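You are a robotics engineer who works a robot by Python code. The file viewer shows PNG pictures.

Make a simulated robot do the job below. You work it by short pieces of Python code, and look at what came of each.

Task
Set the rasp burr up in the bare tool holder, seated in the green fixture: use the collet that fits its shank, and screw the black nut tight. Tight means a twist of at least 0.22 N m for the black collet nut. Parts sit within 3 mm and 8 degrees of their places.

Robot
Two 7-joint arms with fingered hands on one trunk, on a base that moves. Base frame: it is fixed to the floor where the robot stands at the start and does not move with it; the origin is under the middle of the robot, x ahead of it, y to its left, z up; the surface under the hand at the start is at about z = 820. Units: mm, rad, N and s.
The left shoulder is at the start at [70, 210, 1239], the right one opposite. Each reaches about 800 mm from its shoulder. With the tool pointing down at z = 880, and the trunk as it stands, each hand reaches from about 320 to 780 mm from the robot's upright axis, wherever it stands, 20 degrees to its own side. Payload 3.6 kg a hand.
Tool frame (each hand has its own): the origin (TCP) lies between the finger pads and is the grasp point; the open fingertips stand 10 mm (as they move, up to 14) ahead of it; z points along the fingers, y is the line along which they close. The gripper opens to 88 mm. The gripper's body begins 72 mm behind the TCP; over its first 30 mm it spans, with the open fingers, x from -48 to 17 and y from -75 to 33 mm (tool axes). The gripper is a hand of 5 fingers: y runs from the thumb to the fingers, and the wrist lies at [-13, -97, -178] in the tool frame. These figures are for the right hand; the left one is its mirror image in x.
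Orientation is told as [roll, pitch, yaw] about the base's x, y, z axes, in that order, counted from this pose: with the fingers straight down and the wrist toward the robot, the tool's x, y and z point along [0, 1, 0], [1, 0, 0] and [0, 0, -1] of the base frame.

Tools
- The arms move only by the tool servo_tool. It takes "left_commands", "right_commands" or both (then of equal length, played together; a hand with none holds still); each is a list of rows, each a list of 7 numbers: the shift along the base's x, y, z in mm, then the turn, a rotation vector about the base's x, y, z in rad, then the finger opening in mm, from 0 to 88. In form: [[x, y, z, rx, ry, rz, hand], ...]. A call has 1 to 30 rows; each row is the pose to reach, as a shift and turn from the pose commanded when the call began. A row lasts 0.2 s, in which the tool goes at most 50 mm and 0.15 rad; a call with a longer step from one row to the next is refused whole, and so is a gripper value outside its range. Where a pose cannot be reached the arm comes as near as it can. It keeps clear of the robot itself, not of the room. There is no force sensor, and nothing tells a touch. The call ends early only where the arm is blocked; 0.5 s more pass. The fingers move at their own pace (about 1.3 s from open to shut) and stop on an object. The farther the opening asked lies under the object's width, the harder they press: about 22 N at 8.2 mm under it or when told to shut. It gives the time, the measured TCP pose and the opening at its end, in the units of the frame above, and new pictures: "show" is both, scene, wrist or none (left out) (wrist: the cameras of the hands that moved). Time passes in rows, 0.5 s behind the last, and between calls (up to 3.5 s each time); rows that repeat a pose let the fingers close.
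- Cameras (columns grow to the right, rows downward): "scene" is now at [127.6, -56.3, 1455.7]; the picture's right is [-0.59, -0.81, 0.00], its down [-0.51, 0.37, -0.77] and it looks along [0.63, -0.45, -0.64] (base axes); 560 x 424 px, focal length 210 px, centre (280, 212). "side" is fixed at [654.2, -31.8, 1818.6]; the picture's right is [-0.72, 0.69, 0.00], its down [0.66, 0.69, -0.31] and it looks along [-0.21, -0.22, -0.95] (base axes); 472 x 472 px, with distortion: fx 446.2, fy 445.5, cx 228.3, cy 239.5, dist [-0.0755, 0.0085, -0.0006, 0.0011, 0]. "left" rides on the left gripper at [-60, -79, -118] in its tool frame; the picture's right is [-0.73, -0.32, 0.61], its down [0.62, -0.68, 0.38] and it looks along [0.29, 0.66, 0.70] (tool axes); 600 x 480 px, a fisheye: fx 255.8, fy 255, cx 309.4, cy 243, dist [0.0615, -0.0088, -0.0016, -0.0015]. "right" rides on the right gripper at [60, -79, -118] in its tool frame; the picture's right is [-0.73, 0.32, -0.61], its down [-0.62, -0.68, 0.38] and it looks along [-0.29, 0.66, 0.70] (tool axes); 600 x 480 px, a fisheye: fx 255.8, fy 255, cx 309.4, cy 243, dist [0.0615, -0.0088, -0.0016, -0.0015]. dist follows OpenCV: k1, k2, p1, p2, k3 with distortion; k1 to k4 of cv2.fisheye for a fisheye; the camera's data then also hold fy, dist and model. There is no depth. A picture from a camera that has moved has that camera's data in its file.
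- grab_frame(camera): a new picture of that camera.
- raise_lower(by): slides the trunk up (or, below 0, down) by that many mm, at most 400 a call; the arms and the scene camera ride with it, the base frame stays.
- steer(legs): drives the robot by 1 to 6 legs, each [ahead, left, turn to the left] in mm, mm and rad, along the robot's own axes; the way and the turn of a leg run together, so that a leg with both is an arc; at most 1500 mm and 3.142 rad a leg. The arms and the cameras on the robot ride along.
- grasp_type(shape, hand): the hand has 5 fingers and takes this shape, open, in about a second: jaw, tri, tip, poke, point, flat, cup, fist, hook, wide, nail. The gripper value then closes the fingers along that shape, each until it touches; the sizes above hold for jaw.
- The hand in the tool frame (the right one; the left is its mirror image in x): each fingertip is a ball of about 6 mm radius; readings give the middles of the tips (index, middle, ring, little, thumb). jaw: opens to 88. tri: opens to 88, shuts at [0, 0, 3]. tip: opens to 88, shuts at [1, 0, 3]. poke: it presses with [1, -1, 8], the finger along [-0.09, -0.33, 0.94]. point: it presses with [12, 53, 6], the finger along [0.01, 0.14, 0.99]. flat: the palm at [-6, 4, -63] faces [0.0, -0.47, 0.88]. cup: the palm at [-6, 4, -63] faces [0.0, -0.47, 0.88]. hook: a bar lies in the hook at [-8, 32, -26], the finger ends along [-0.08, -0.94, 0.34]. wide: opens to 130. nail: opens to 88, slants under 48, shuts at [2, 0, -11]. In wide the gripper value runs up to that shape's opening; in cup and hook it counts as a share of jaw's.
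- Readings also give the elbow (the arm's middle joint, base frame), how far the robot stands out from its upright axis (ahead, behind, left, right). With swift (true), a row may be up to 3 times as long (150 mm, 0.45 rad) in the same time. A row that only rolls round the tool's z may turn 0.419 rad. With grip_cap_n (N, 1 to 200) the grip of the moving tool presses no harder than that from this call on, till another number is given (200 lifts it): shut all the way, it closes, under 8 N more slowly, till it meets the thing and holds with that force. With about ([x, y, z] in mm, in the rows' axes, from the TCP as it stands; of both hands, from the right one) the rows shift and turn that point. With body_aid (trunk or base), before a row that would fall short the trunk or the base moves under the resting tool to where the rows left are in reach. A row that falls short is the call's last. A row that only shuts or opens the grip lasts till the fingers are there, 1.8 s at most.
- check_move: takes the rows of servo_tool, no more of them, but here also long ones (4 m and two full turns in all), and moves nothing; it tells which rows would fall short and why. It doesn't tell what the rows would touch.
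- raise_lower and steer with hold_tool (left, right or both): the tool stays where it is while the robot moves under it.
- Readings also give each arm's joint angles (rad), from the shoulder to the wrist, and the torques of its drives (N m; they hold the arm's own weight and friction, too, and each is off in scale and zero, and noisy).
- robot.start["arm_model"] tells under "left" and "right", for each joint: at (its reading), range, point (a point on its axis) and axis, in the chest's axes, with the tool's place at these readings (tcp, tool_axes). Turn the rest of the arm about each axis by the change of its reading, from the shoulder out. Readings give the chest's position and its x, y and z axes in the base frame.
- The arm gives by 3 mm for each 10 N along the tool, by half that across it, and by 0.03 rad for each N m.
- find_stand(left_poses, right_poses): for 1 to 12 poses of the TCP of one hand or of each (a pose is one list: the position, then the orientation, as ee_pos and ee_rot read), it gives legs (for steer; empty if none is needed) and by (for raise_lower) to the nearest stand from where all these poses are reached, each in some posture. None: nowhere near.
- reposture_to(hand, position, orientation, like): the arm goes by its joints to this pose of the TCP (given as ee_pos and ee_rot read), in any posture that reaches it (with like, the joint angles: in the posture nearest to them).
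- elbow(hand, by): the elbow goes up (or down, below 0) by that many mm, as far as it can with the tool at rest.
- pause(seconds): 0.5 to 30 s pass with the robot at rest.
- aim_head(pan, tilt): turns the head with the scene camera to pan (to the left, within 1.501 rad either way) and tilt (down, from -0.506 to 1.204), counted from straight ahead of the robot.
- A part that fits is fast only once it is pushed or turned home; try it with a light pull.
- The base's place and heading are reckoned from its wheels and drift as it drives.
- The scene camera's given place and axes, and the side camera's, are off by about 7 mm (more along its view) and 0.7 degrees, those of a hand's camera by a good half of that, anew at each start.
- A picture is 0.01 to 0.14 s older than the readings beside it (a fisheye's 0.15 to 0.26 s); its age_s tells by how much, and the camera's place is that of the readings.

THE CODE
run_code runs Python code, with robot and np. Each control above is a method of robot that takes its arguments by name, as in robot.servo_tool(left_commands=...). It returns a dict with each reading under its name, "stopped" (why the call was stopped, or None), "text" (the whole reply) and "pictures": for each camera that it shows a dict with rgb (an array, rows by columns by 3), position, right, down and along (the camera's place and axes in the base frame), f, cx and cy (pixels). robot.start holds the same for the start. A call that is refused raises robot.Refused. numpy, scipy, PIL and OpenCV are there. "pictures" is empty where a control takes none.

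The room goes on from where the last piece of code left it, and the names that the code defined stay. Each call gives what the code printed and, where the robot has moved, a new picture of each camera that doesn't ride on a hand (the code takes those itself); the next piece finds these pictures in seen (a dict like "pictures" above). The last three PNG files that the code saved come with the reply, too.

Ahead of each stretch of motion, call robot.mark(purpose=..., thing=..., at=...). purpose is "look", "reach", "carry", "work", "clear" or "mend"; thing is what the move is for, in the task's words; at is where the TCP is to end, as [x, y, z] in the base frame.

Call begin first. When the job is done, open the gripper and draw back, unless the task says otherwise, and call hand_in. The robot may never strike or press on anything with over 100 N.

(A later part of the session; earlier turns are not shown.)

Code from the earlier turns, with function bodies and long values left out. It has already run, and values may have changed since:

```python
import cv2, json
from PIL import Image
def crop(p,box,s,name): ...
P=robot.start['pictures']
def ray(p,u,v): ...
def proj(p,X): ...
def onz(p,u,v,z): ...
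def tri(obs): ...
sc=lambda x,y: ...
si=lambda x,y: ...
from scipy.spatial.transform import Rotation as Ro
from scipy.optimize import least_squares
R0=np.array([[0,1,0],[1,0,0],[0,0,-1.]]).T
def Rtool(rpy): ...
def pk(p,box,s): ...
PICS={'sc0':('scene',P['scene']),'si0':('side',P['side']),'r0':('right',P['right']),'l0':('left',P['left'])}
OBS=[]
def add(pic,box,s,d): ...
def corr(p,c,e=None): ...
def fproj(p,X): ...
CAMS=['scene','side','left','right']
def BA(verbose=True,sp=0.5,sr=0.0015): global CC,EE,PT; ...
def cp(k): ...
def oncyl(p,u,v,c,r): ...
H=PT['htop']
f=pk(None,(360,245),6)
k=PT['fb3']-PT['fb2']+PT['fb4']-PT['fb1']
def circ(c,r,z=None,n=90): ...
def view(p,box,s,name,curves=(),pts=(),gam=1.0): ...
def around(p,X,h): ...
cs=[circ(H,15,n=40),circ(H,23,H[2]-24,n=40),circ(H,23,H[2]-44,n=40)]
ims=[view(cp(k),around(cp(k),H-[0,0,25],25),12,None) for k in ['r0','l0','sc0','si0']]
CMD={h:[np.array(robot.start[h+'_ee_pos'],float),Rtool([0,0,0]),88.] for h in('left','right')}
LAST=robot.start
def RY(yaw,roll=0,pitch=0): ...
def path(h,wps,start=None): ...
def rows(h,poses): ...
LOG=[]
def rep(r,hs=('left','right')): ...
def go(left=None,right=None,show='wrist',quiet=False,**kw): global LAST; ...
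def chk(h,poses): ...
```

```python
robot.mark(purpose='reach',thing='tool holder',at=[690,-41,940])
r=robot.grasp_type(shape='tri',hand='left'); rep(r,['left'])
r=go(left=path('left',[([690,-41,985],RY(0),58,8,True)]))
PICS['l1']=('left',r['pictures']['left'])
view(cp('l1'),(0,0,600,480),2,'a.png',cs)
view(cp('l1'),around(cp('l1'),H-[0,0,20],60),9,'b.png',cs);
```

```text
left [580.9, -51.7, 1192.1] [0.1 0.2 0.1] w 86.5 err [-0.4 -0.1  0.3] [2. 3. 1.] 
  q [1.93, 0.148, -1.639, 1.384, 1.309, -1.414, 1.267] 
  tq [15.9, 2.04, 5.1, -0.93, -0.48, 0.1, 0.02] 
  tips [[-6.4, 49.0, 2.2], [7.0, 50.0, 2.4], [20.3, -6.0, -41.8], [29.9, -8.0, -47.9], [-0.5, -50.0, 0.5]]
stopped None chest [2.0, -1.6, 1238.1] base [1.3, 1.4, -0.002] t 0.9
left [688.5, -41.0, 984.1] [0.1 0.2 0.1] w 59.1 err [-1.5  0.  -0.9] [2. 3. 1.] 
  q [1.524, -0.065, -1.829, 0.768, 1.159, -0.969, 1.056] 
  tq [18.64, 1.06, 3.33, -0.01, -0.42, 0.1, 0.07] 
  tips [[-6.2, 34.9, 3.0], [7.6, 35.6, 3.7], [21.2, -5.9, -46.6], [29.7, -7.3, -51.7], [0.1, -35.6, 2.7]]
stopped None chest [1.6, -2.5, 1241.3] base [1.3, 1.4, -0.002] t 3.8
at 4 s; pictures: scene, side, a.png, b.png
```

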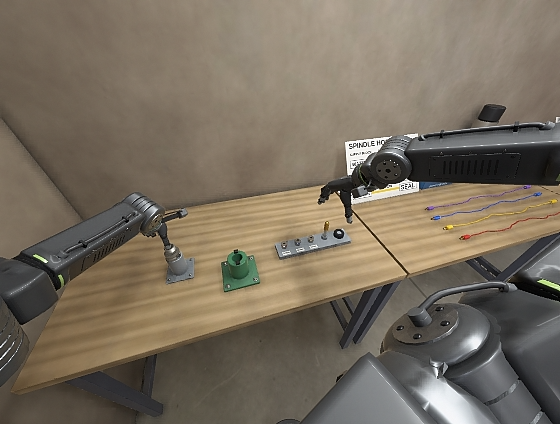

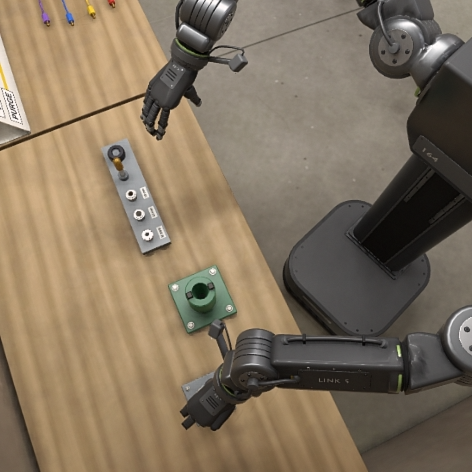

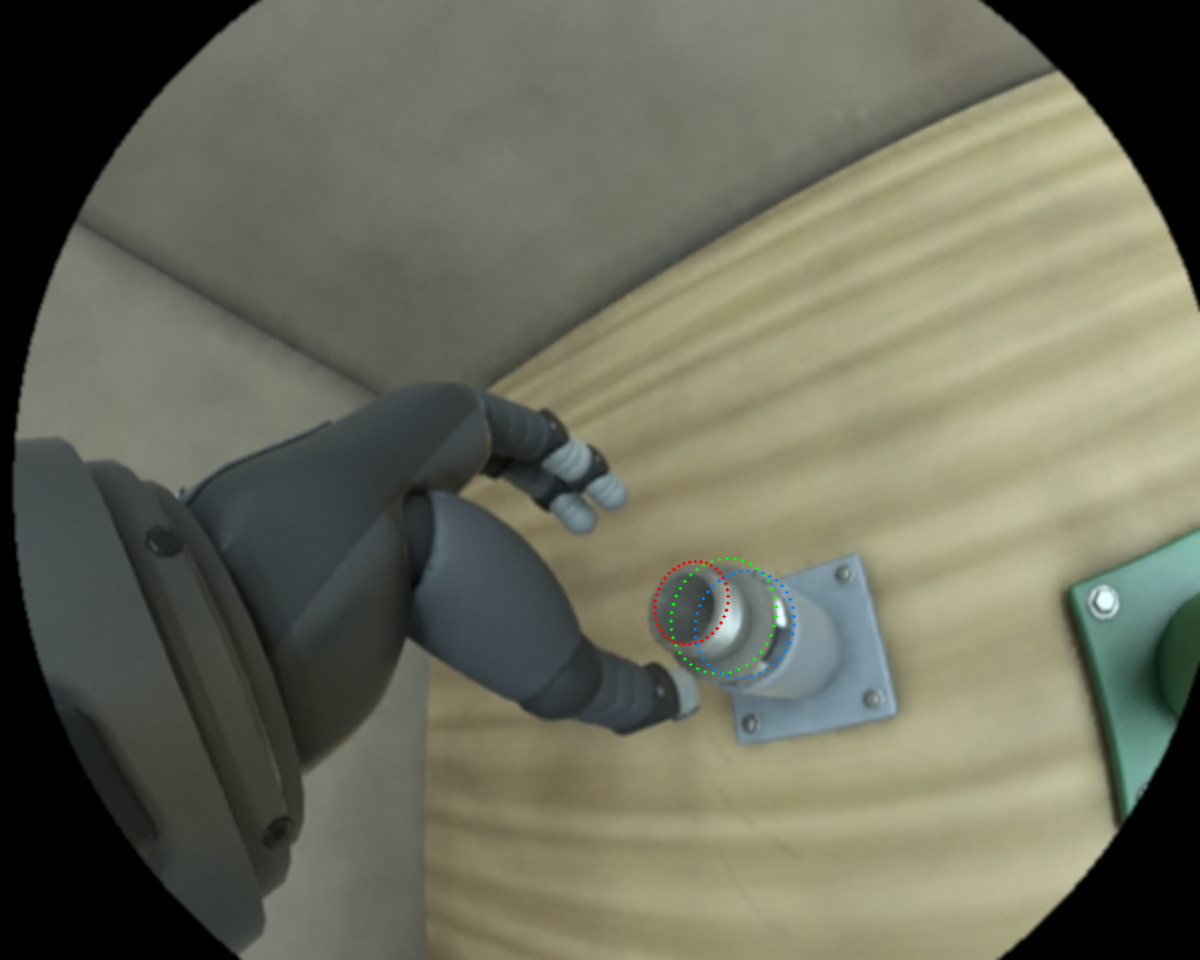

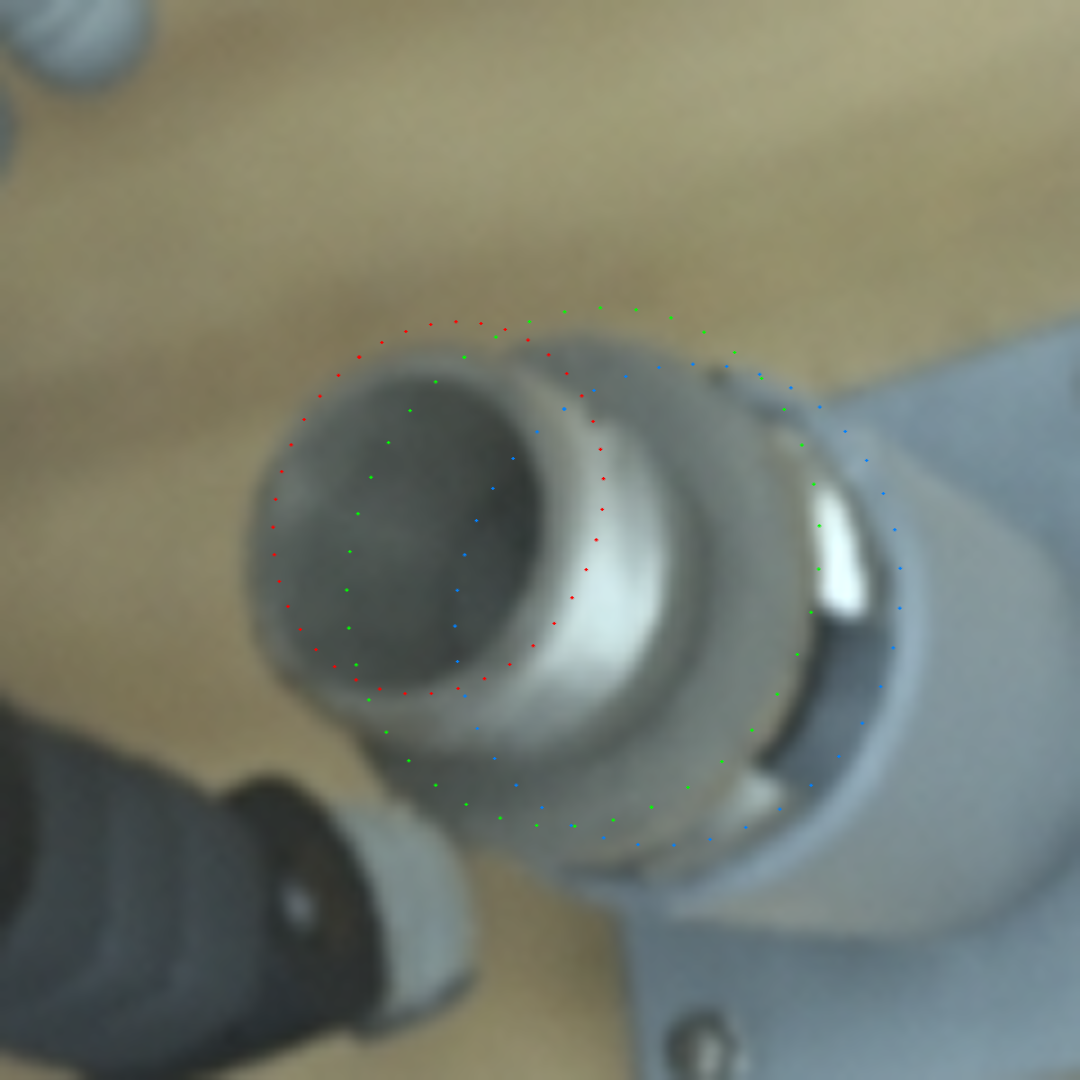

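```python
def camtool(r,h):
    p=r['pictures'][h]; R=Rtool(r[h+'_ee_rot']); M=np.stack([p['right'],p['down'],p['along']],1)
    return R.T@(p['position']-np.array(r[h+'_ee_pos'])),(R.T@M)
for rr,h in[(robot.start,'left'),(r,'left'),(robot.start,'right')]:
    a,b=camtool(rr,h);print(h,a,b.T.ravel())
g=robot.grab_frame(camera='left'); print(g.keys(), g['pictures']['left']['position'], r['pictures']['left']['position'], g.get('left_ee_pos'))
def tipsW(r,h): return np.array(r[h+'_ee_pos'])+np.array(r[h+'_fingertips'])@Rtool(r[h+'_ee_rot']).T
def ball(p,X,rad=6,n=30):
    d=X-p['position'];d/=np.linalg.norm(d);a=np.cross(d,[0,0,1.]);a/=np.linalg.norm(a);b=np.cross(d,a);t=np.linspace(0,2*np.pi,n)
    return X+rad*(np.outer(np.cos(t),a)+np.outer(np.sin(t),b))
T=tipsW(r,'left')
view(cp('l1'),(260,215,460,385),6,'a.png',[ball(cp('l1'),t) for t in T[[0,1,4]]])
view(cp('l1'),(520,270,600,330),8,'b.png');
```

```text
left [ -59.221  -79.008 -116.063] [-0.726 -0.321  0.608  0.624 -0.679  0.386  0.289  0.66   0.694]
left [ -58.885  -77.716 -118.785] [-0.726 -0.322  0.608  0.623 -0.681  0.384  0.291  0.657  0.695]
right [  59.758  -78.296 -117.924] [-0.724  0.323 -0.609 -0.625 -0.68   0.383 -0.291  0.659  0.694]
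dict_keys(['stopped', 'text', 'taken', 'pictures']) [ 611.2 -100.2 1103. ] [ 611.2 -100.2 1103. ] None
at 4 s; pictures: a.png, b.png
```

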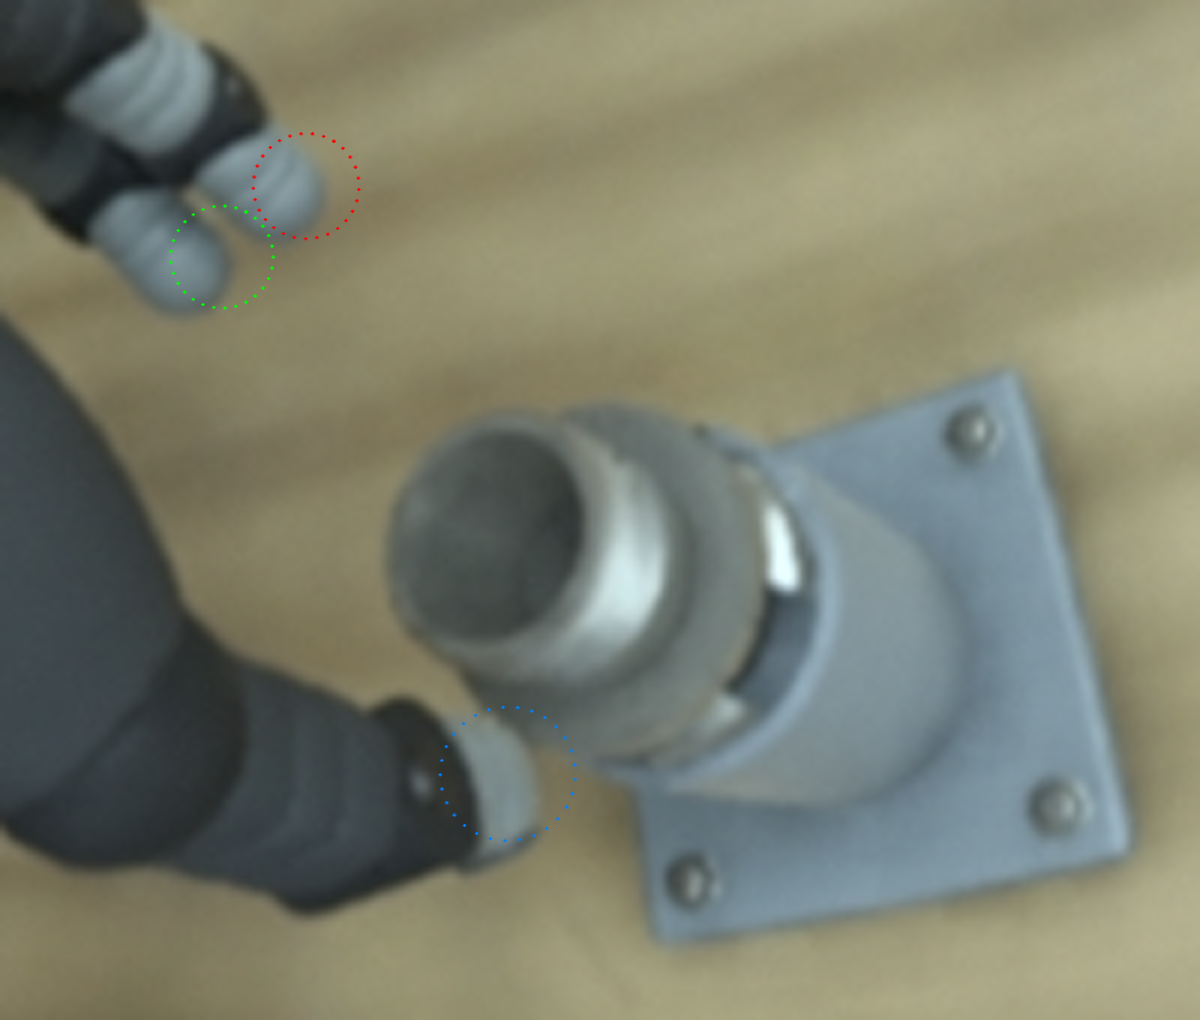

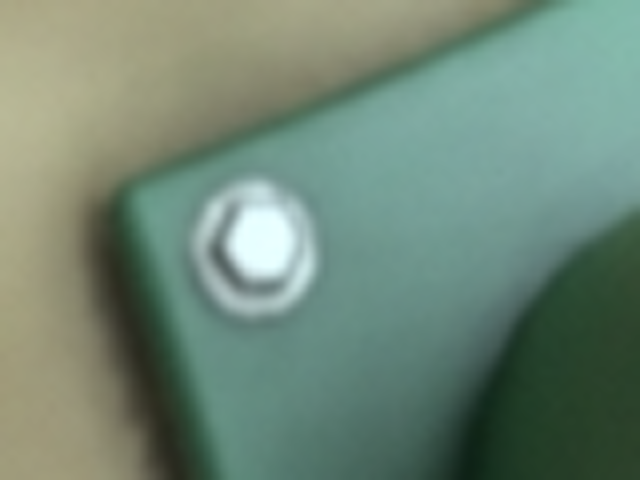

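```python
ims=[]
for k,h,box in[('l0','left',(240,205,320,275)),('r0','right',(300,205,380,275))]:
    T=tipsW(robot.start,h); ims.append(view(cp(k),box,8,None,[ball(cp(k),t) for t in T[[0,1,2]]],gam=0.7))
ims2=[]
for k,h,box in[('l0','left',(300,330,380,400)),('r0','right',(240,330,320,400))]:
    T=tipsW(robot.start,h); ims2.append(view(cp(k),box,8,None,[ball(cp(k),t) for t in T[[4]]],gam=0.7))
Image.fromarray(np.vstack([np.hstack(ims),np.hstack(ims2)])).save('a.png')
```

```text
at 4 s; pictures: a.png
```

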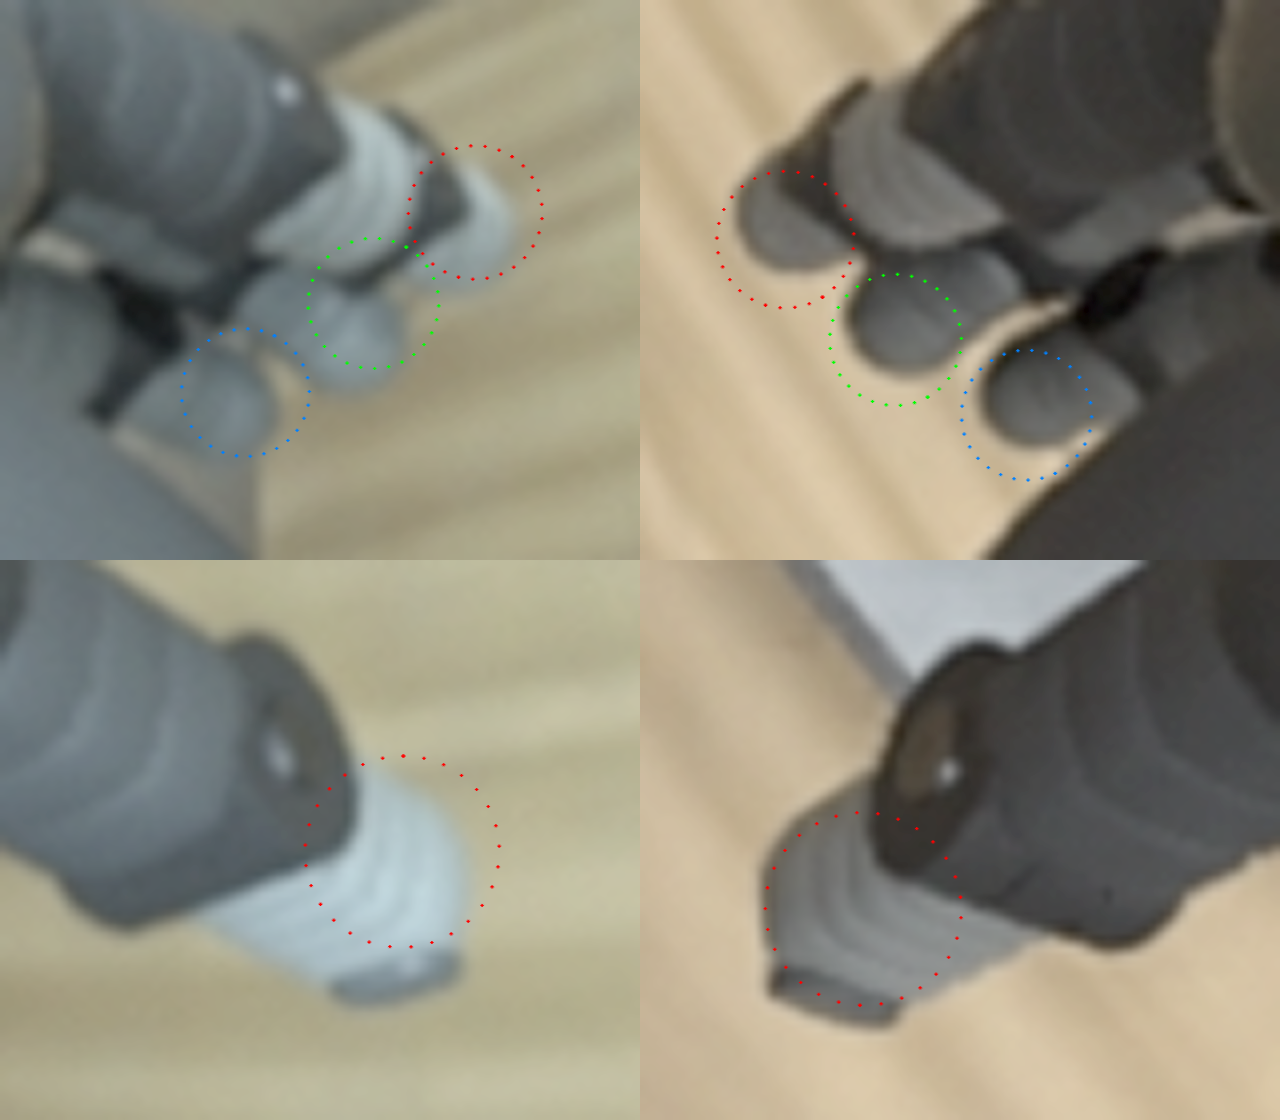

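```python
def orth(M):
    U,_,Vt=np.linalg.svd(M); return U@Vt
MR=orth(np.array([[-0.725,0.322,-0.608],[-0.624,-0.680,0.385],[-0.290,0.659,0.694]]).T)
ML=orth(np.array([[-0.725,-0.322,0.608],[0.624,-0.680,0.385],[0.290,0.659,0.694]]).T)
HE={'right':(np.array([59.7,-78.6,-117.8]),MR),'left':(np.array([-59.7,-78.6,-117.8]),ML)}
TP={}
def reg(key,r,h,p=None):
    p=p or r['pictures'][h]; R1=Rtool(r[h+'_ee_rot']); M=orth(np.stack([p['right'],p['down'],p['along']],1))
    R2=M@HE[h][1].T; R=orth(R1+R2); t=0.7*np.array(r[h+'_ee_pos'])+0.3*(p['position']-R@HE[h][0])
    q=dict(p); q['position']=t+R@HE[h][0]; q['right'],q['down'],q['along']=(R@HE[h][1]).T
    PICS[key]=(h,q); TP[key]=(t,R,np.array(r[h+'_fingertips']))
    if 'EE' in globals(): EE.pop(key,None)
reg('l0',robot.start,'left');reg('r0',robot.start,'right');reg('l1',r,'left')
TIPS=[]
def addtip(pic,box,s,d):
    for n,(x,y) in d.items(): TIPS.append((pic,n,box[0]+(x+.5)/s-.5,box[1]+(y+.5)/s-.5))
addtip('l0',(240,205),8,{0:(455,232),1:(343,335),2:(218,405)}); addtip('l0',(300,330),8,{4:(375,320)})
addtip('r0',(300,205),8,{0:(157,212),1:(265,316),2:(398,391)}); addtip('r0',(240,330),8,{4:(218,335)})
addtip('l1',(260,215),6,{0:(277,191),1:(183,267)})
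add('l1',(260,215),6,dict(htop=(494,537),sb1=(1057,803),sb2=(690,880),sb3=(971,431)))
add('l1',(520,270),8,dict(fb4=(259,244)))
def BA(verbose=True,sp=0.5,sr=0.002,only=None):
    global CC,PT,EE
    names=sorted({o[1] for o in OBS}); pics=[k for k in PICS if any(o[0]==k for o in OBS)]
    names=[n for n in names if sum(o[1]==n for o in OBS)>1]
    X0=np.array([PT[n] if n in PT else tri([(cp(o[0]),o[2],o[3]) for o in OBS if o[1]==n])[0] for n in names])
    by={k:[o for o in OBS if o[0]==k and o[1] in names] for k in pics}
    idx={k:[names.index(o[1]) for o in by[k]] for k in pics}; uv={k:np.array([o[2:4] for o in by[k]]) for k in pics}
    tp={k:[o for o in TIPS if o[0]==k] for k in PICS}; tp={k:(TP[k][0]+TP[k][2][[o[1] for o in v]]@TP[k][1].T,np.array([o[2:4] for o in v]),np.array([1.5 if o[1]==4 else .9 for o in v])[:,None]) for k,v in tp.items() if v}
    sg={'scene':[4,4,7,.007,.007,.007],'side':[4,4,7,.007,.007,.007],'left':[2.2,2.2,3.5,.004,.004,.004],'right':[2.2,2.2,3.5,.004,.004,.004]}
    S=np.array([sg[c] for c in CAMS]); se=np.array([sp]*3+[sr]*3)
    def un(x): return x[:24].reshape(4,6)*S,x[24:24+6*len(pics)].reshape(-1,6)*se,x[24+6*len(pics):].reshape(-1,3)
    def res(x):
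        c,e,X=un(x); r=[x[:24+6*len(pics)]]
        for i,k in enumerate(pics):
            if len(idx[k]): r.append(((fproj(corr(PICS[k][1],c[CAMS.index(PICS[k][0])],e[i]),X[idx[k]])-uv[k])/0.35).ravel())
        for k,(W,u,sg_) in tp.items(): r.append(((fproj(corr(PICS[k][1],c[CAMS.index(PICS[k][0])]),W)-u)/sg_).ravel())
        return np.concatenate(r)
    s=least_squares(res,np.r_[np.zeros(24+6*len(pics)),X0.ravel()],loss='soft_l1',f_scale=2)
    c,e,X=un(s.x); CC=dict(zip(CAMS,c)); EE=dict(zip(pics,e)); PT.update(dict(zip(names,X)))
    cov=np.linalg.inv(s.jac.T@s.jac); sd=np.sqrt(np.diag(cov))
    if verbose:
        for i,k in enumerate(CAMS): print(k,CC[k][:3].round(1),(CC[k][3:]*1000).round(1),'sd',(sd[6*i:6*i+3]*S[i,:3]).round(1))
        for i,n in enumerate(names):
            if only is None or n in only: print(n,PT[n].round(1),sd[24+6*len(pics)+3*i:][:3].round(1))
        for k in pics:
            if len(idx[k]):
                d=fproj(cp(k),X[idx[k]])-uv[k]; print(k,'rms',np.sqrt((d**2).mean()).round(2),'e',EE[k][:3].round(1),(EE[k][3:]*1000).round(1),[(o[1],dd.round(1).tolist()) for o,dd in zip(by[k],d) if np.abs(dd).max()>0.8])
        for k,(W,u,_) in tp.items(): print('tips',k,(fproj(corr(PICS[k][1],CC[PICS[k][0]]),W)-u).round(1).tolist())
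BA()
H=PT['htop']
cs=[circ(H,15,n=40),circ(H,23,H[2]-24,n=40),circ(H,23,H[2]-34,n=40),circ(H,23,H[2]-44,n=40)]
view(cp('l1'),(310,270,420,360),11,'a.png',cs,gam=.8);
```

```text
scene [ 4.5  0.6 -0.2] [-2.3  8.   0.1] sd [3.  3.  2.3]
side [-0.1 -1.7  2.1] [ 7.6  8.6 -6.4] sd [3.  3.2 2.9]
left [ 1.8 -0.1  1.6] [-1.9 -1.4  0.8] sd [0.6 0.6 1.2]
right [0.6 1.2 5.7] [-1.5  1.2  1.4] sd [0.6 0.7 1.2]
L1 [ 522.1 -384.8  837. ] [1.5 1.  2.6]
L2 [ 503.6 -436.6  837.2] [1.5 1.2 2.8]
L3 [ 485.3 -488.5  836.9] [1.6 1.5 3.1]
c1 [ 550.6 -394.8  859. ] [1.5 1.  2.4]
c2 [ 532.5 -446.6  858.6] [1.6 1.2 2.6]
c3 [ 514.1 -498.7  857.7] [1.7 1.5 2.9]
fb1 [ 528.1 -147.2  832.8] [1.1 0.9 2.2]
fb2 [ 497.7 -233.7  833.8] [1.1 0.9 2.2]
fb3 [ 584.  -264.7  833.8] [1.3 0.9 2.3]
fb4 [ 614.9 -178.5  832.6] [1.2 0.9 2.5]
ftop [ 556.8 -206.3  906. ] [1.1 0.8 1.8]
htop [689.9 -40.1 947.7] [1.4 1.  1.9]
kf [ 579.2 -213.9  913. ] [1.2 0.8 1.8]
kn [ 534.2 -198.   913.2] [1.1 0.8 1.8]
nut [ 468.8 -610.6  856.7] [1.8 2.5 3.9]
sb1 [646.1 -61.5 828.5] [1.3 1.1 2.4]
sb2 [668.6   2.9 828.9] [1.4 1.3 2.5]
sb3 [709.7 -84.3 828.8] [1.6 1.  2.5]
sc0 rms 0.23 e [-0. -0. -0.] [-0.2  0.4 -0.4] []
si0 rms 0.13 e [-0. -0. -0.] [0.1 0.9 0.3] []
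r0 rms 0.11 e [0.1 0.  0.1] [-0.  -0.6 -0.5] []
l0 rms 0.22 e [-0.2  0.3 -0. ] [1.4 0.3 1.3] [('htop', [0.2, 0.8])]
l1 rms 0.13 e [ 0.2 -0.2 -0. ] [-0.5 -0.1 -0.7] []
tips r0 [[-0.4, 0.3], [-0.0, 0.1], [-0.1, 0.2], [1.0, -0.4]]
tips l0 [[-0.4, 0.1], [0.9, -1.4], [0.6, 1.0], [0.0, 0.6]]
tips l1 [[-1.4, 0.2], [0.4, -0.5]]
at 4 s; pictures: a.png
```

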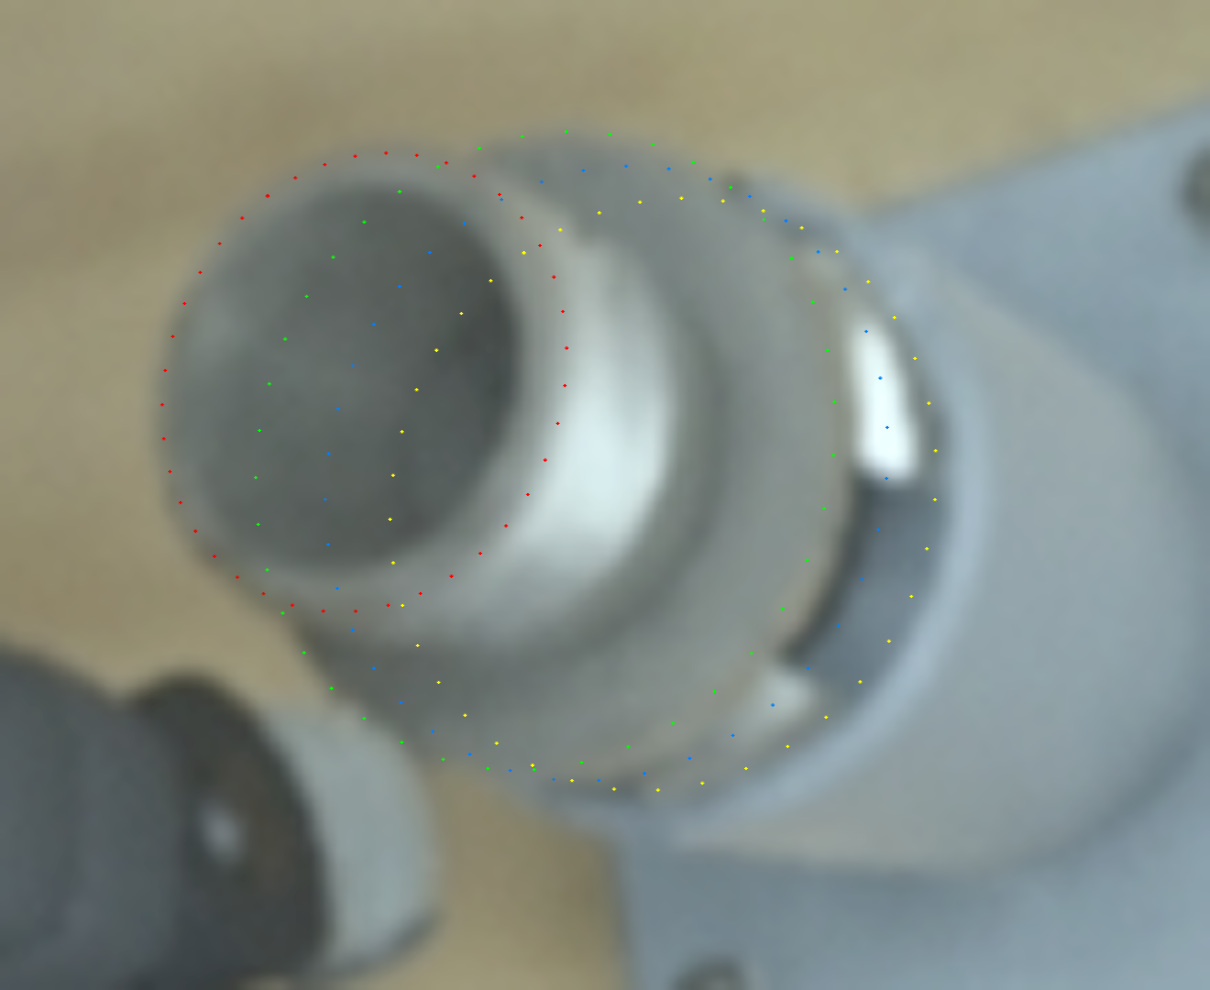

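```python
f=pk(None,(310,270),11)
for rr in (22,23):
  print([oncyl(cp('l1'),*f(*q),H,rr) for q in [(890,480),(795,666)]])
r=go(left=path('left',[([691,-40.7,939],None,44,4,True),(None,None,0,1),(None,None,0,1)]))
reg('l2',r,'left')
view(cp('l2'),(250,230,410,380),7,'a.png',cs,gam=.8);
```

```text
[(np.float64(-125.1), np.float64(910.4)), (np.float64(-163.6), np.float64(913.2))]
[(np.float64(-126.1), np.float64(912.9)), (np.float64(-162.3), np.float64(915.9))]
left [690.0, -39.2, 937.8] [0.1 0.2 0.1] w 20.9 err [-1.   1.5 -1.2] [2. 3. 1.] 
  q [1.381, -0.091, -1.677, 0.67, 0.976, -0.951, 1.005] 
  tq [19.04, -0.24, 3.39, 1.17, -0.41, 0.38, 0.1] 
  tips [[-8.3, 17.4, 3.0], [8.8, 14.5, 3.2], [20.7, -5.5, -49.8], [29.8, -6.3, -55.0], [0.3, -19.5, 1.9]]
stopped None chest [2.4, -2.6, 1238.6] base [1.3, 1.4, -0.002] t 6.5
at 6 s; pictures: scene, side, a.png
```

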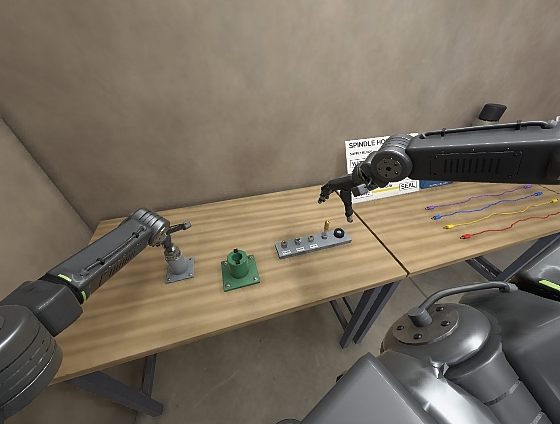

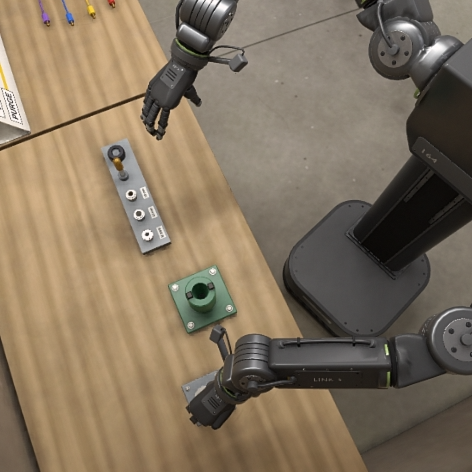

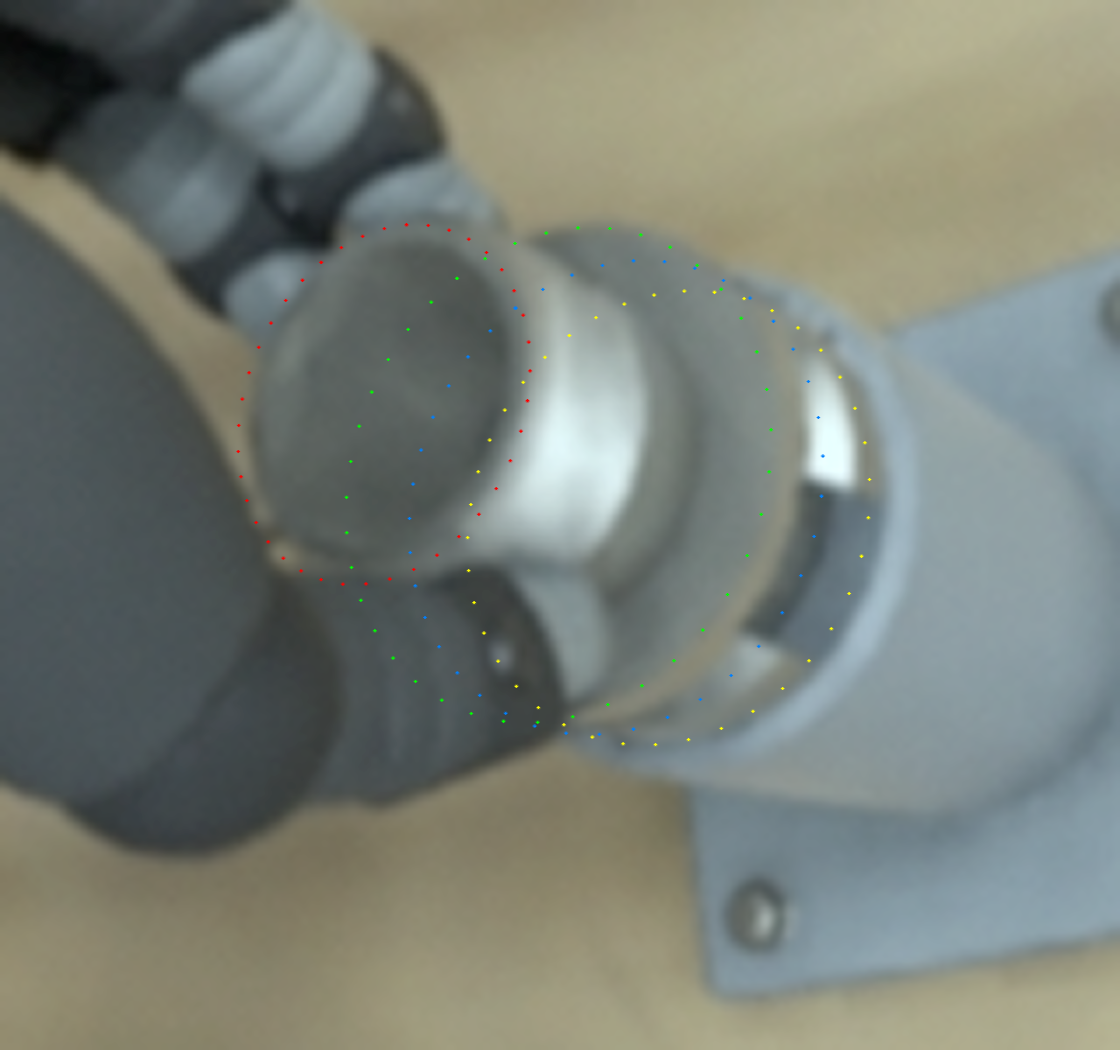

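```python
f=pk(None,(250,230),7)
for rr in (22,23):
  print([oncyl(cp('l2'),*f(*q),H,rr) for q in [(830,487),(765,643)]])
robot.mark(purpose='carry',thing='tool holder',at=[557,-206,940])
r=go(left=path('left',[([691,-40.7,1040],None,0,7,True)]))
reg('l3',r,'left')
def carried(k0,k1,C):
    t0,R0_,_=TP[k0];t1,R1_,_=TP[k1]; return (np.array(C)-t0)@R0_@R1_.T+t1
view(cp('l3'),(250,230,480,420),5,'a.png',[carried('l2','l3',c) for c in cs],gam=.8)
g=robot.grab_frame(camera='right')['pictures']['right']
view(g,(100,0,220,130),8,'b.png');
```

```text
[(np.float64(-122.0), np.float64(910.1)), (np.float64(-162.1), np.float64(911.0))]
[(np.float64(-123.2), np.float64(912.1)), (np.float64(-160.9), np.float64(913.0))]
left [689.0, -37.8, 1041.3] [0.1 0.3 0.1] w 19.3 err [-2.   2.9  1.3] [2. 5. 1.] 
  q [1.536, -0.016, -1.573, 0.84, 1.023, -1.145, 0.979] 
  tq [20.47, 0.2, 4.76, 0.6, -0.63, 0.43, 0.08] 
  tips [[-8.8, 17.9, 3.3], [6.8, 14.5, 3.0], [21.4, -3.7, -56.2], [31.4, -4.8, -58.4], [0.0, -18.5, 2.2]]
stopped None chest [1.7, -2.4, 1238.4] base [1.3, 1.4, -0.002] t 8.5
at 8 s; pictures: scene, side, a.png, b.png
```

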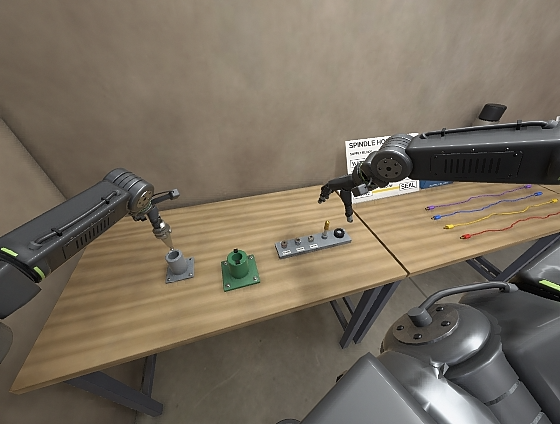

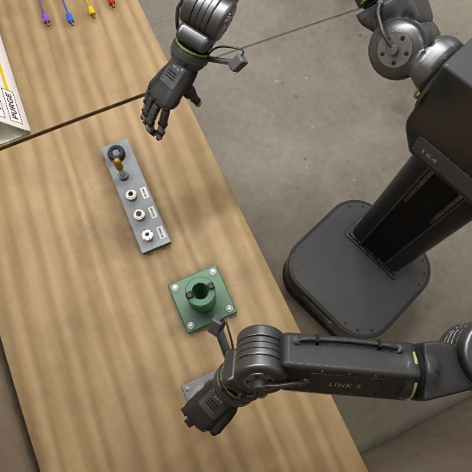

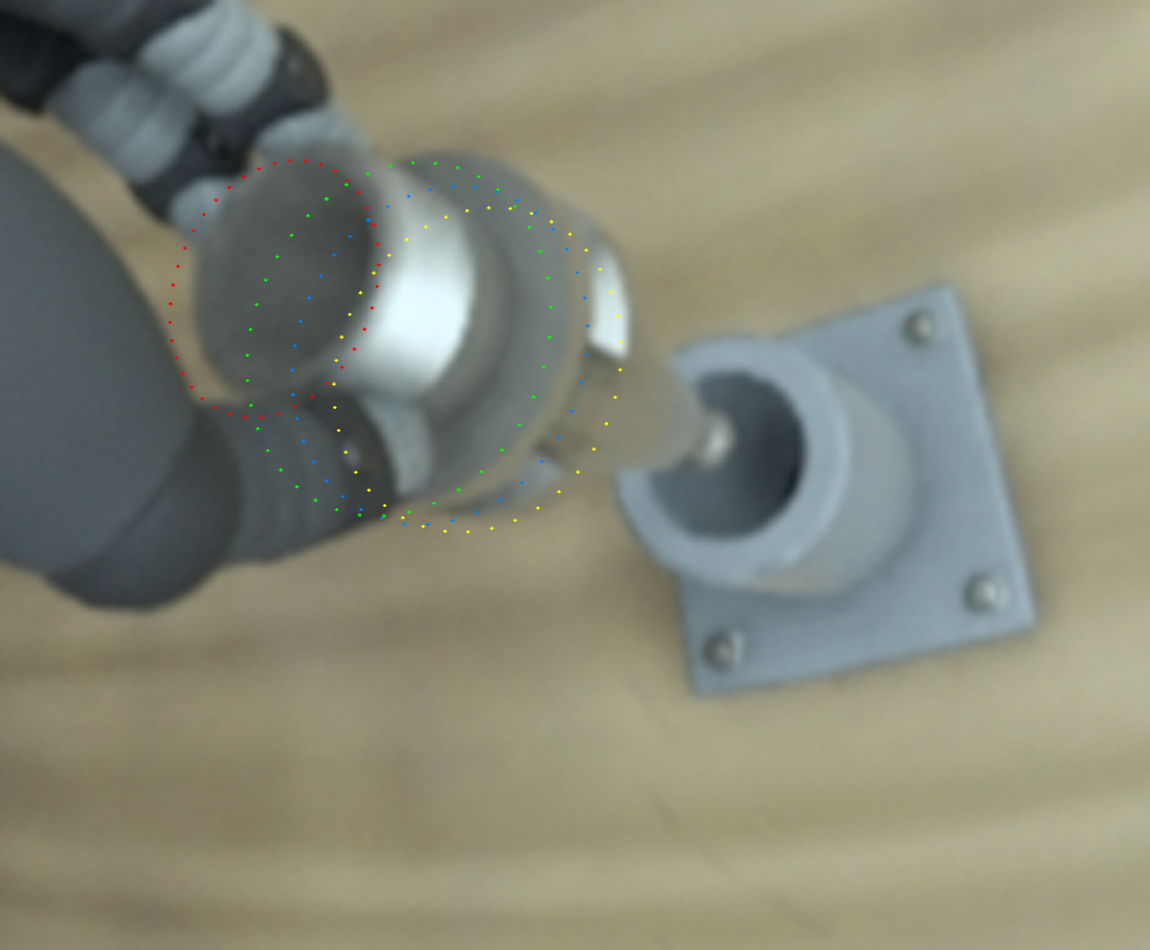

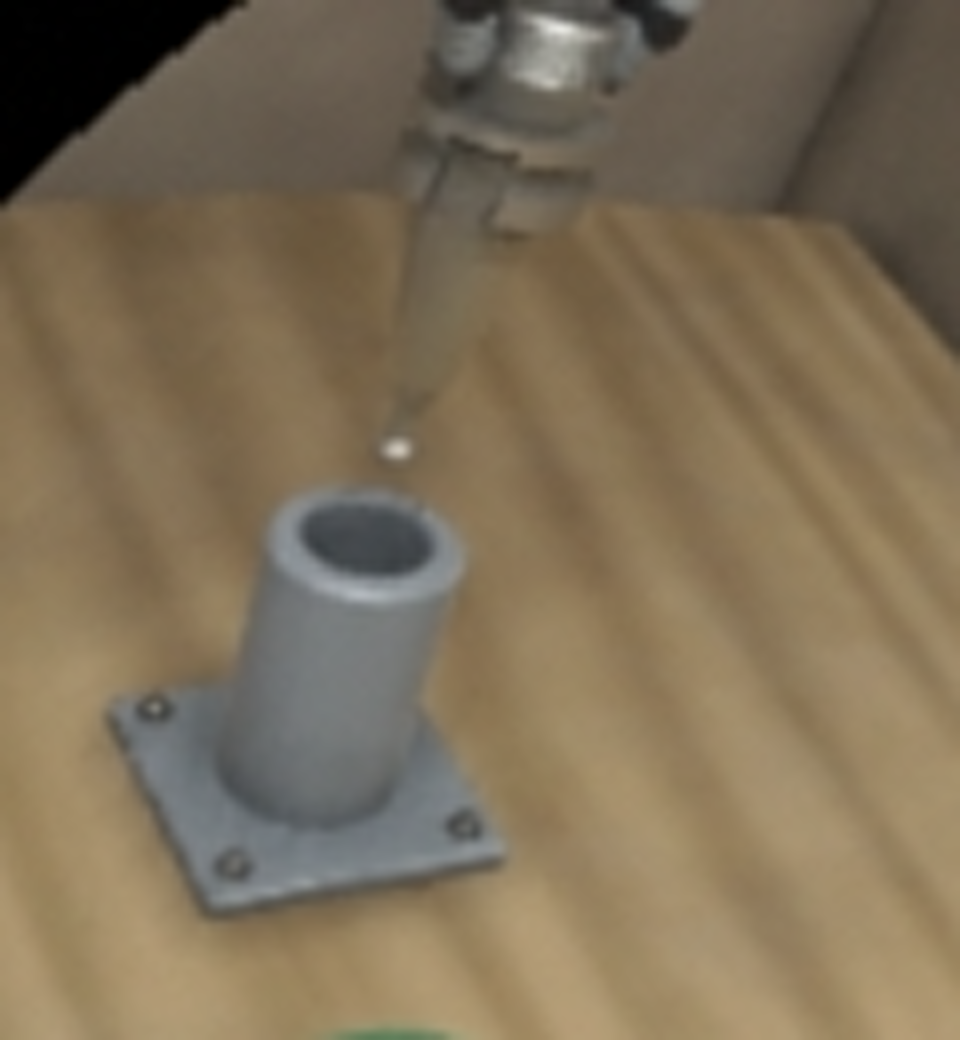

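```python
pr=dict(cp('r0')); pr['rgb']=g['rgb']
add('l3',(250,230),5,dict(sb1=(985,592),sb2=(722,648),sb3=(920,325)))
add('l2',(250,230),7,dict(sb2=(758,914)))
BA(False)
print(EE['l3'],EE['l2'])
stud=tri([(pr,*pk(None,(100,0),8)(397,450)),(cp('l3'),*pk(None,(250,230),5)(708,437))]);print('stud',stud)
print('top',onz(cp('l3'),*pk(None,(250,230),5)(293,270),1049.5),TP['l3'][0])
F=PT['ftop'];print(F,(PT['fb1']+PT['fb2']+PT['fb3']+PT['fb4'])/4)
r=go(left=path('left',[([F[0]+1,F[1],1030],RY(-56.5),0,11,True)]))
reg('l4',r,'left')
view(cp('l4'),(250,220,510,440),4.5,'a.png',[circ(F,16,n=40),circ(F,31,n=40)],gam=.8)
pr['rgb']=robot.grab_frame(camera='right')['pictures']['right']['rgb']
view(pr,(100,40,220,200),7,'b.png',[circ(F,16,n=40),circ(F,31,n=40)]);
```

```text
[-0.211 -0.091 -0.113 -0.     0.001 -0.   ] [ 0.03   0.221  0.106  0.001 -0.     0.   ]
stud (array([685.4, -46.3, 932.9]), [0.2, 0.2])
top [ 689.104  -42.707 1049.5  ] [ 689.291  -38.175 1041.018]
[ 557.072 -206.513  905.547] [ 556.486 -206.247  832.812]
left [555.9, -206.1, 1030.4] [  0.    0.3 -56.4] w 19.3 err [-2.2  0.4  0.4] [4. 3. 2.] 
  q [1.473, -0.136, -1.517, 1.031, 1.319, -0.946, 0.223] 
  tq [17.96, 0.52, 5.91, 1.68, -0.19, 0.74, 0.1] 
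  tips [[-8.8, 17.9, 3.3], [5.8, 13.6, 2.8], [21.4, -3.7, -56.2], [31.4, -4.8, -58.4], [-0.3, -19.3, 2.2]]
stopped None chest [3.3, -3.0, 1238.3] base [1.3, 1.4, -0.002] t 11.2
at 11 s; pictures: scene, side, a.png, b.png
```

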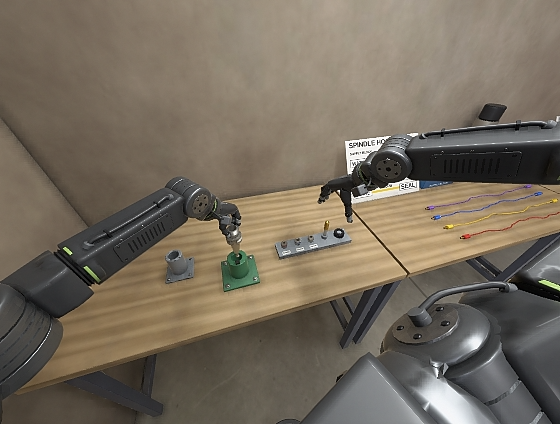

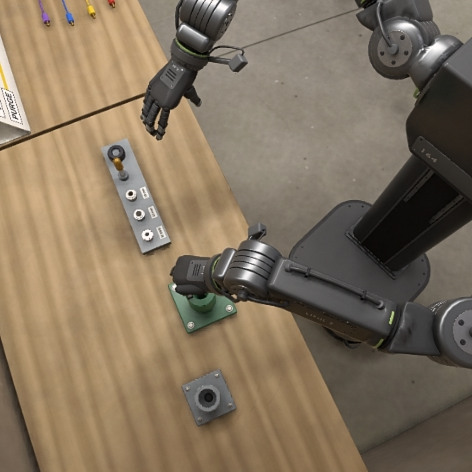

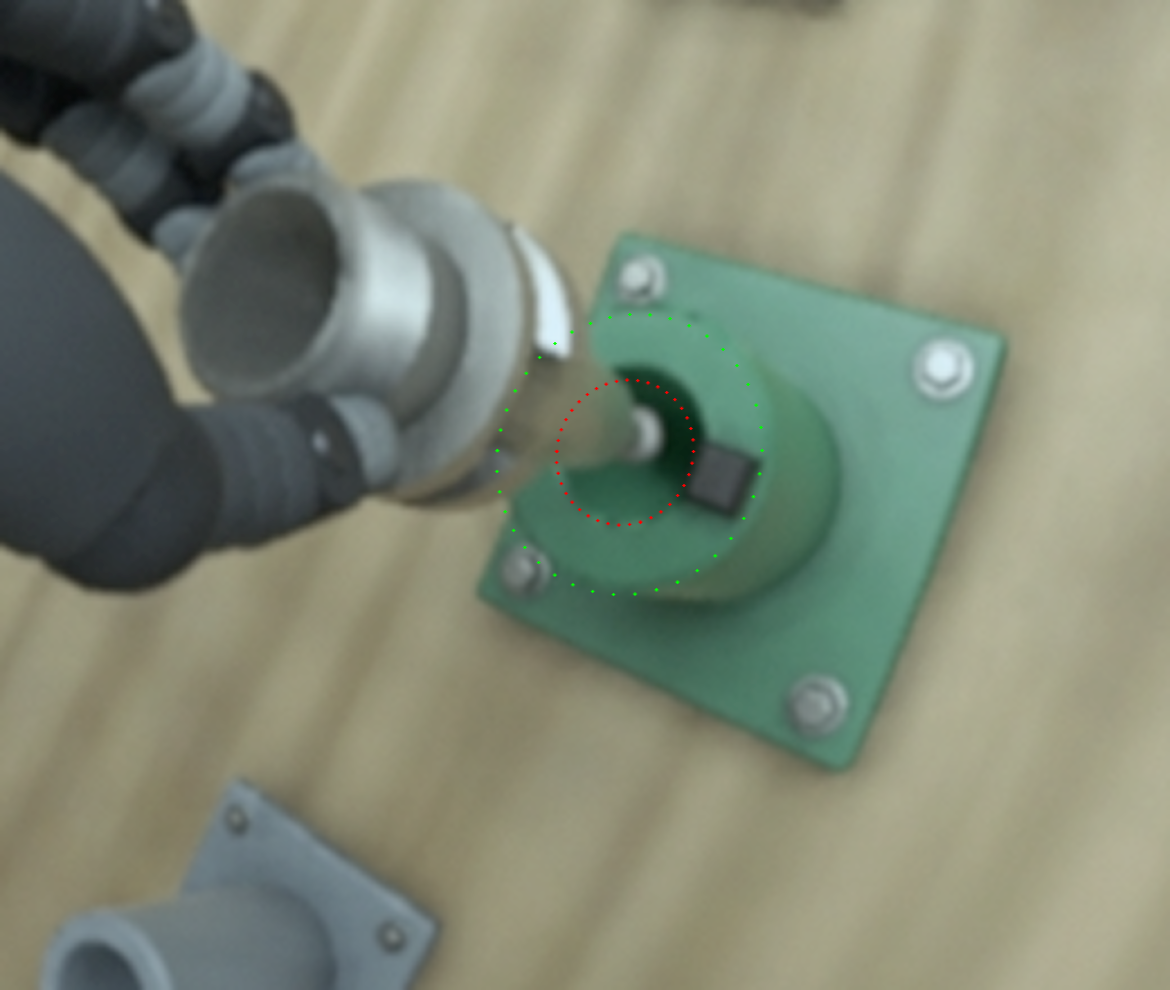

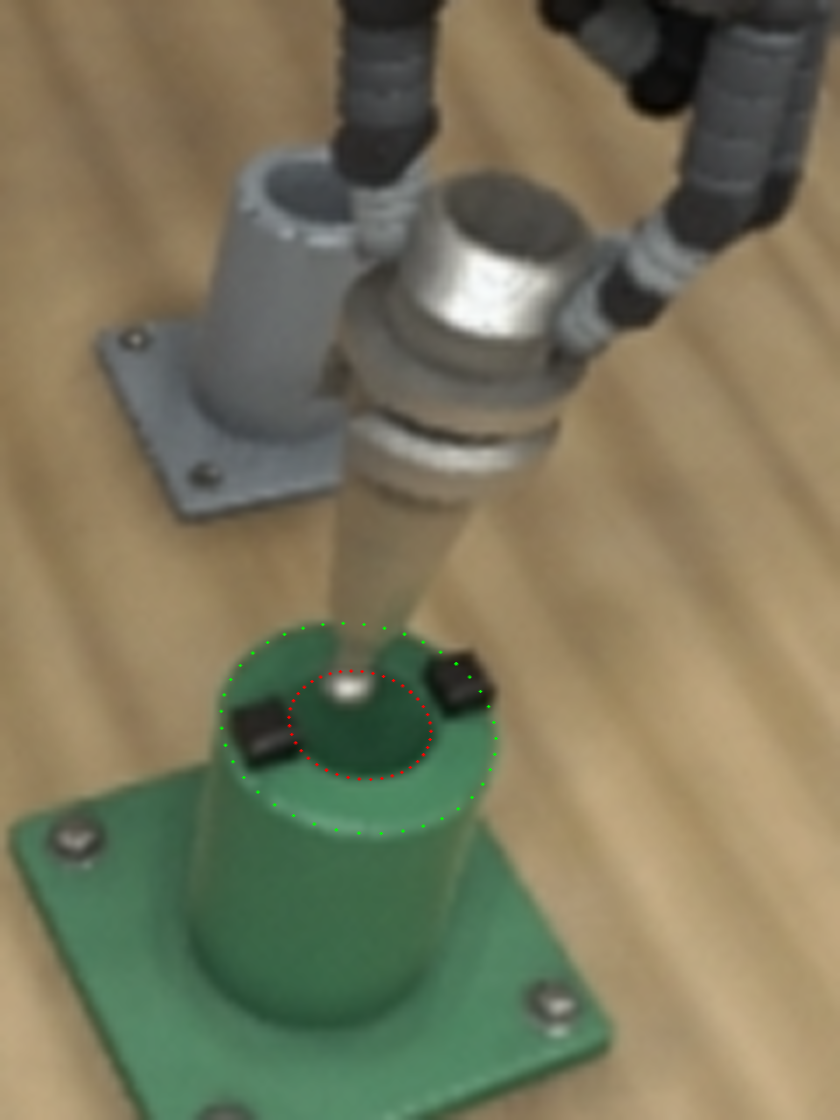

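```python
add('l4',(250,220),4.5,dict(fb1=(818,705),fb2=(942,367),fb3=(639,279),fb4=(523,571),kn=(724,480),sb1=(392,937),sb3=(236,818)))
BA(only=['ftop','kn','kf','fb1','fb2','fb3','fb4','htop'])
rgb=pr['rgb'];pr=dict(cp('r0'));pr['rgb']=rgb
fl=pk(None,(250,220),4.5);fr=pk(None,(100,40),7)
stud=tri([(pr,*fr(349,690)),(cp('l4'),*fl(634,434))]);print('stud',stud)
top=tri([(pr,*fr(511,217)),(cp('l4'),*fl(266,288))]);print('top',top, TP['l4'][0])
ax=(top[0]-stud[0]);ax/=np.linalg.norm(ax);print(ax)
c=top[0]-ax*36
print([oncyl(cp('l4'),*fl(*q),c,22.5) for q in [(552,355),(503,452)]])
view(cp('l4'),(330,260,410,350),12,'a.png',gam=.8);
```

```text
scene [ 5.1  0.9 -1.3] [-1.8  8.4 -0.4] sd [3.  3.  2.1]
side [-0.  -2.2  0.9] [ 8.   9.2 -4.9] sd [3.  3.2 2.7]
left [ 1.4 -0.2  1.1] [-3.2  0.6  1.3] sd [0.5 0.5 1. ]
right [0.5 1.1 5.1] [-2.   1.6  0.9] sd [0.6 0.7 1.2]
fb1 [ 527.2 -147.8  832.9] [0.9 0.7 1.8]
fb2 [ 496.8 -234.2  834.3] [0.9 0.7 1.7]
fb3 [ 583.  -265.2  834.1] [1.1 0.7 1.8]
fb4 [ 614.1 -178.9  833.5] [1.  0.7 1.8]
ftop [ 555.9 -206.8  906.1] [0.9 0.6 1.5]
htop [689.7 -40.3 947.5] [1.1 0.8 1.6]
kf [ 578.4 -214.4  913.1] [1.  0.6 1.5]
kn [ 532.9 -198.3  913.1] [0.8 0.6 1.5]
sc0 rms 0.24 e [-0.1 -0.  -0. ] [-0.2  0.4 -0.4] []
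si0 rms 0.14 e [-0. -0.  0.] [0.1 0.9 0.2] []
r0 rms 0.11 e [-0.1 -0.1  0.1] [-0.4 -0.2 -0.8] []
l0 rms 0.26 e [-0.3  0.3  0.1] [ 1.2 -0.5  0.8] [('htop', [0.1, 0.8])]
l1 rms 0.12 e [ 0.2 -0.4 -0.1] [-1.2 -0.4 -1.2] []
l2 rms 0.05 e [-0.1  0.1  0. ] [0.6 0.3 0.3] []
l3 rms 0.22 e [-0.2 -0.2 -0.1] [-0.8  1.6 -0.2] []
l4 rms 0.19 e [0.6 0.3 0.1] [ 1.5 -1.3  1.8] []
tips r0 [[-0.4, 0.2], [-0.1, -0.0], [-0.2, 0.1], [1.2, -1.0]]
tips l0 [[-0.4, -0.1], [1.0, -1.6], [0.7, 0.8], [0.2, -0.1]]
tips l1 [[-1.3, 0.0], [0.5, -0.8]]
stud (array([ 549.6, -206.8,  920.7]), [0.1, 0.1])
top (array([ 553.5, -207.4, 1039.1]), [0.1, 0.1]) [ 556.303 -205.555 1030.22 ]
[ 0.033 -0.005  0.999]
[(np.float64(175.6), np.float64(1005.4)), (np.float64(137.5), np.float64(1006.3))]
at 11 s; pictures: a.png
```

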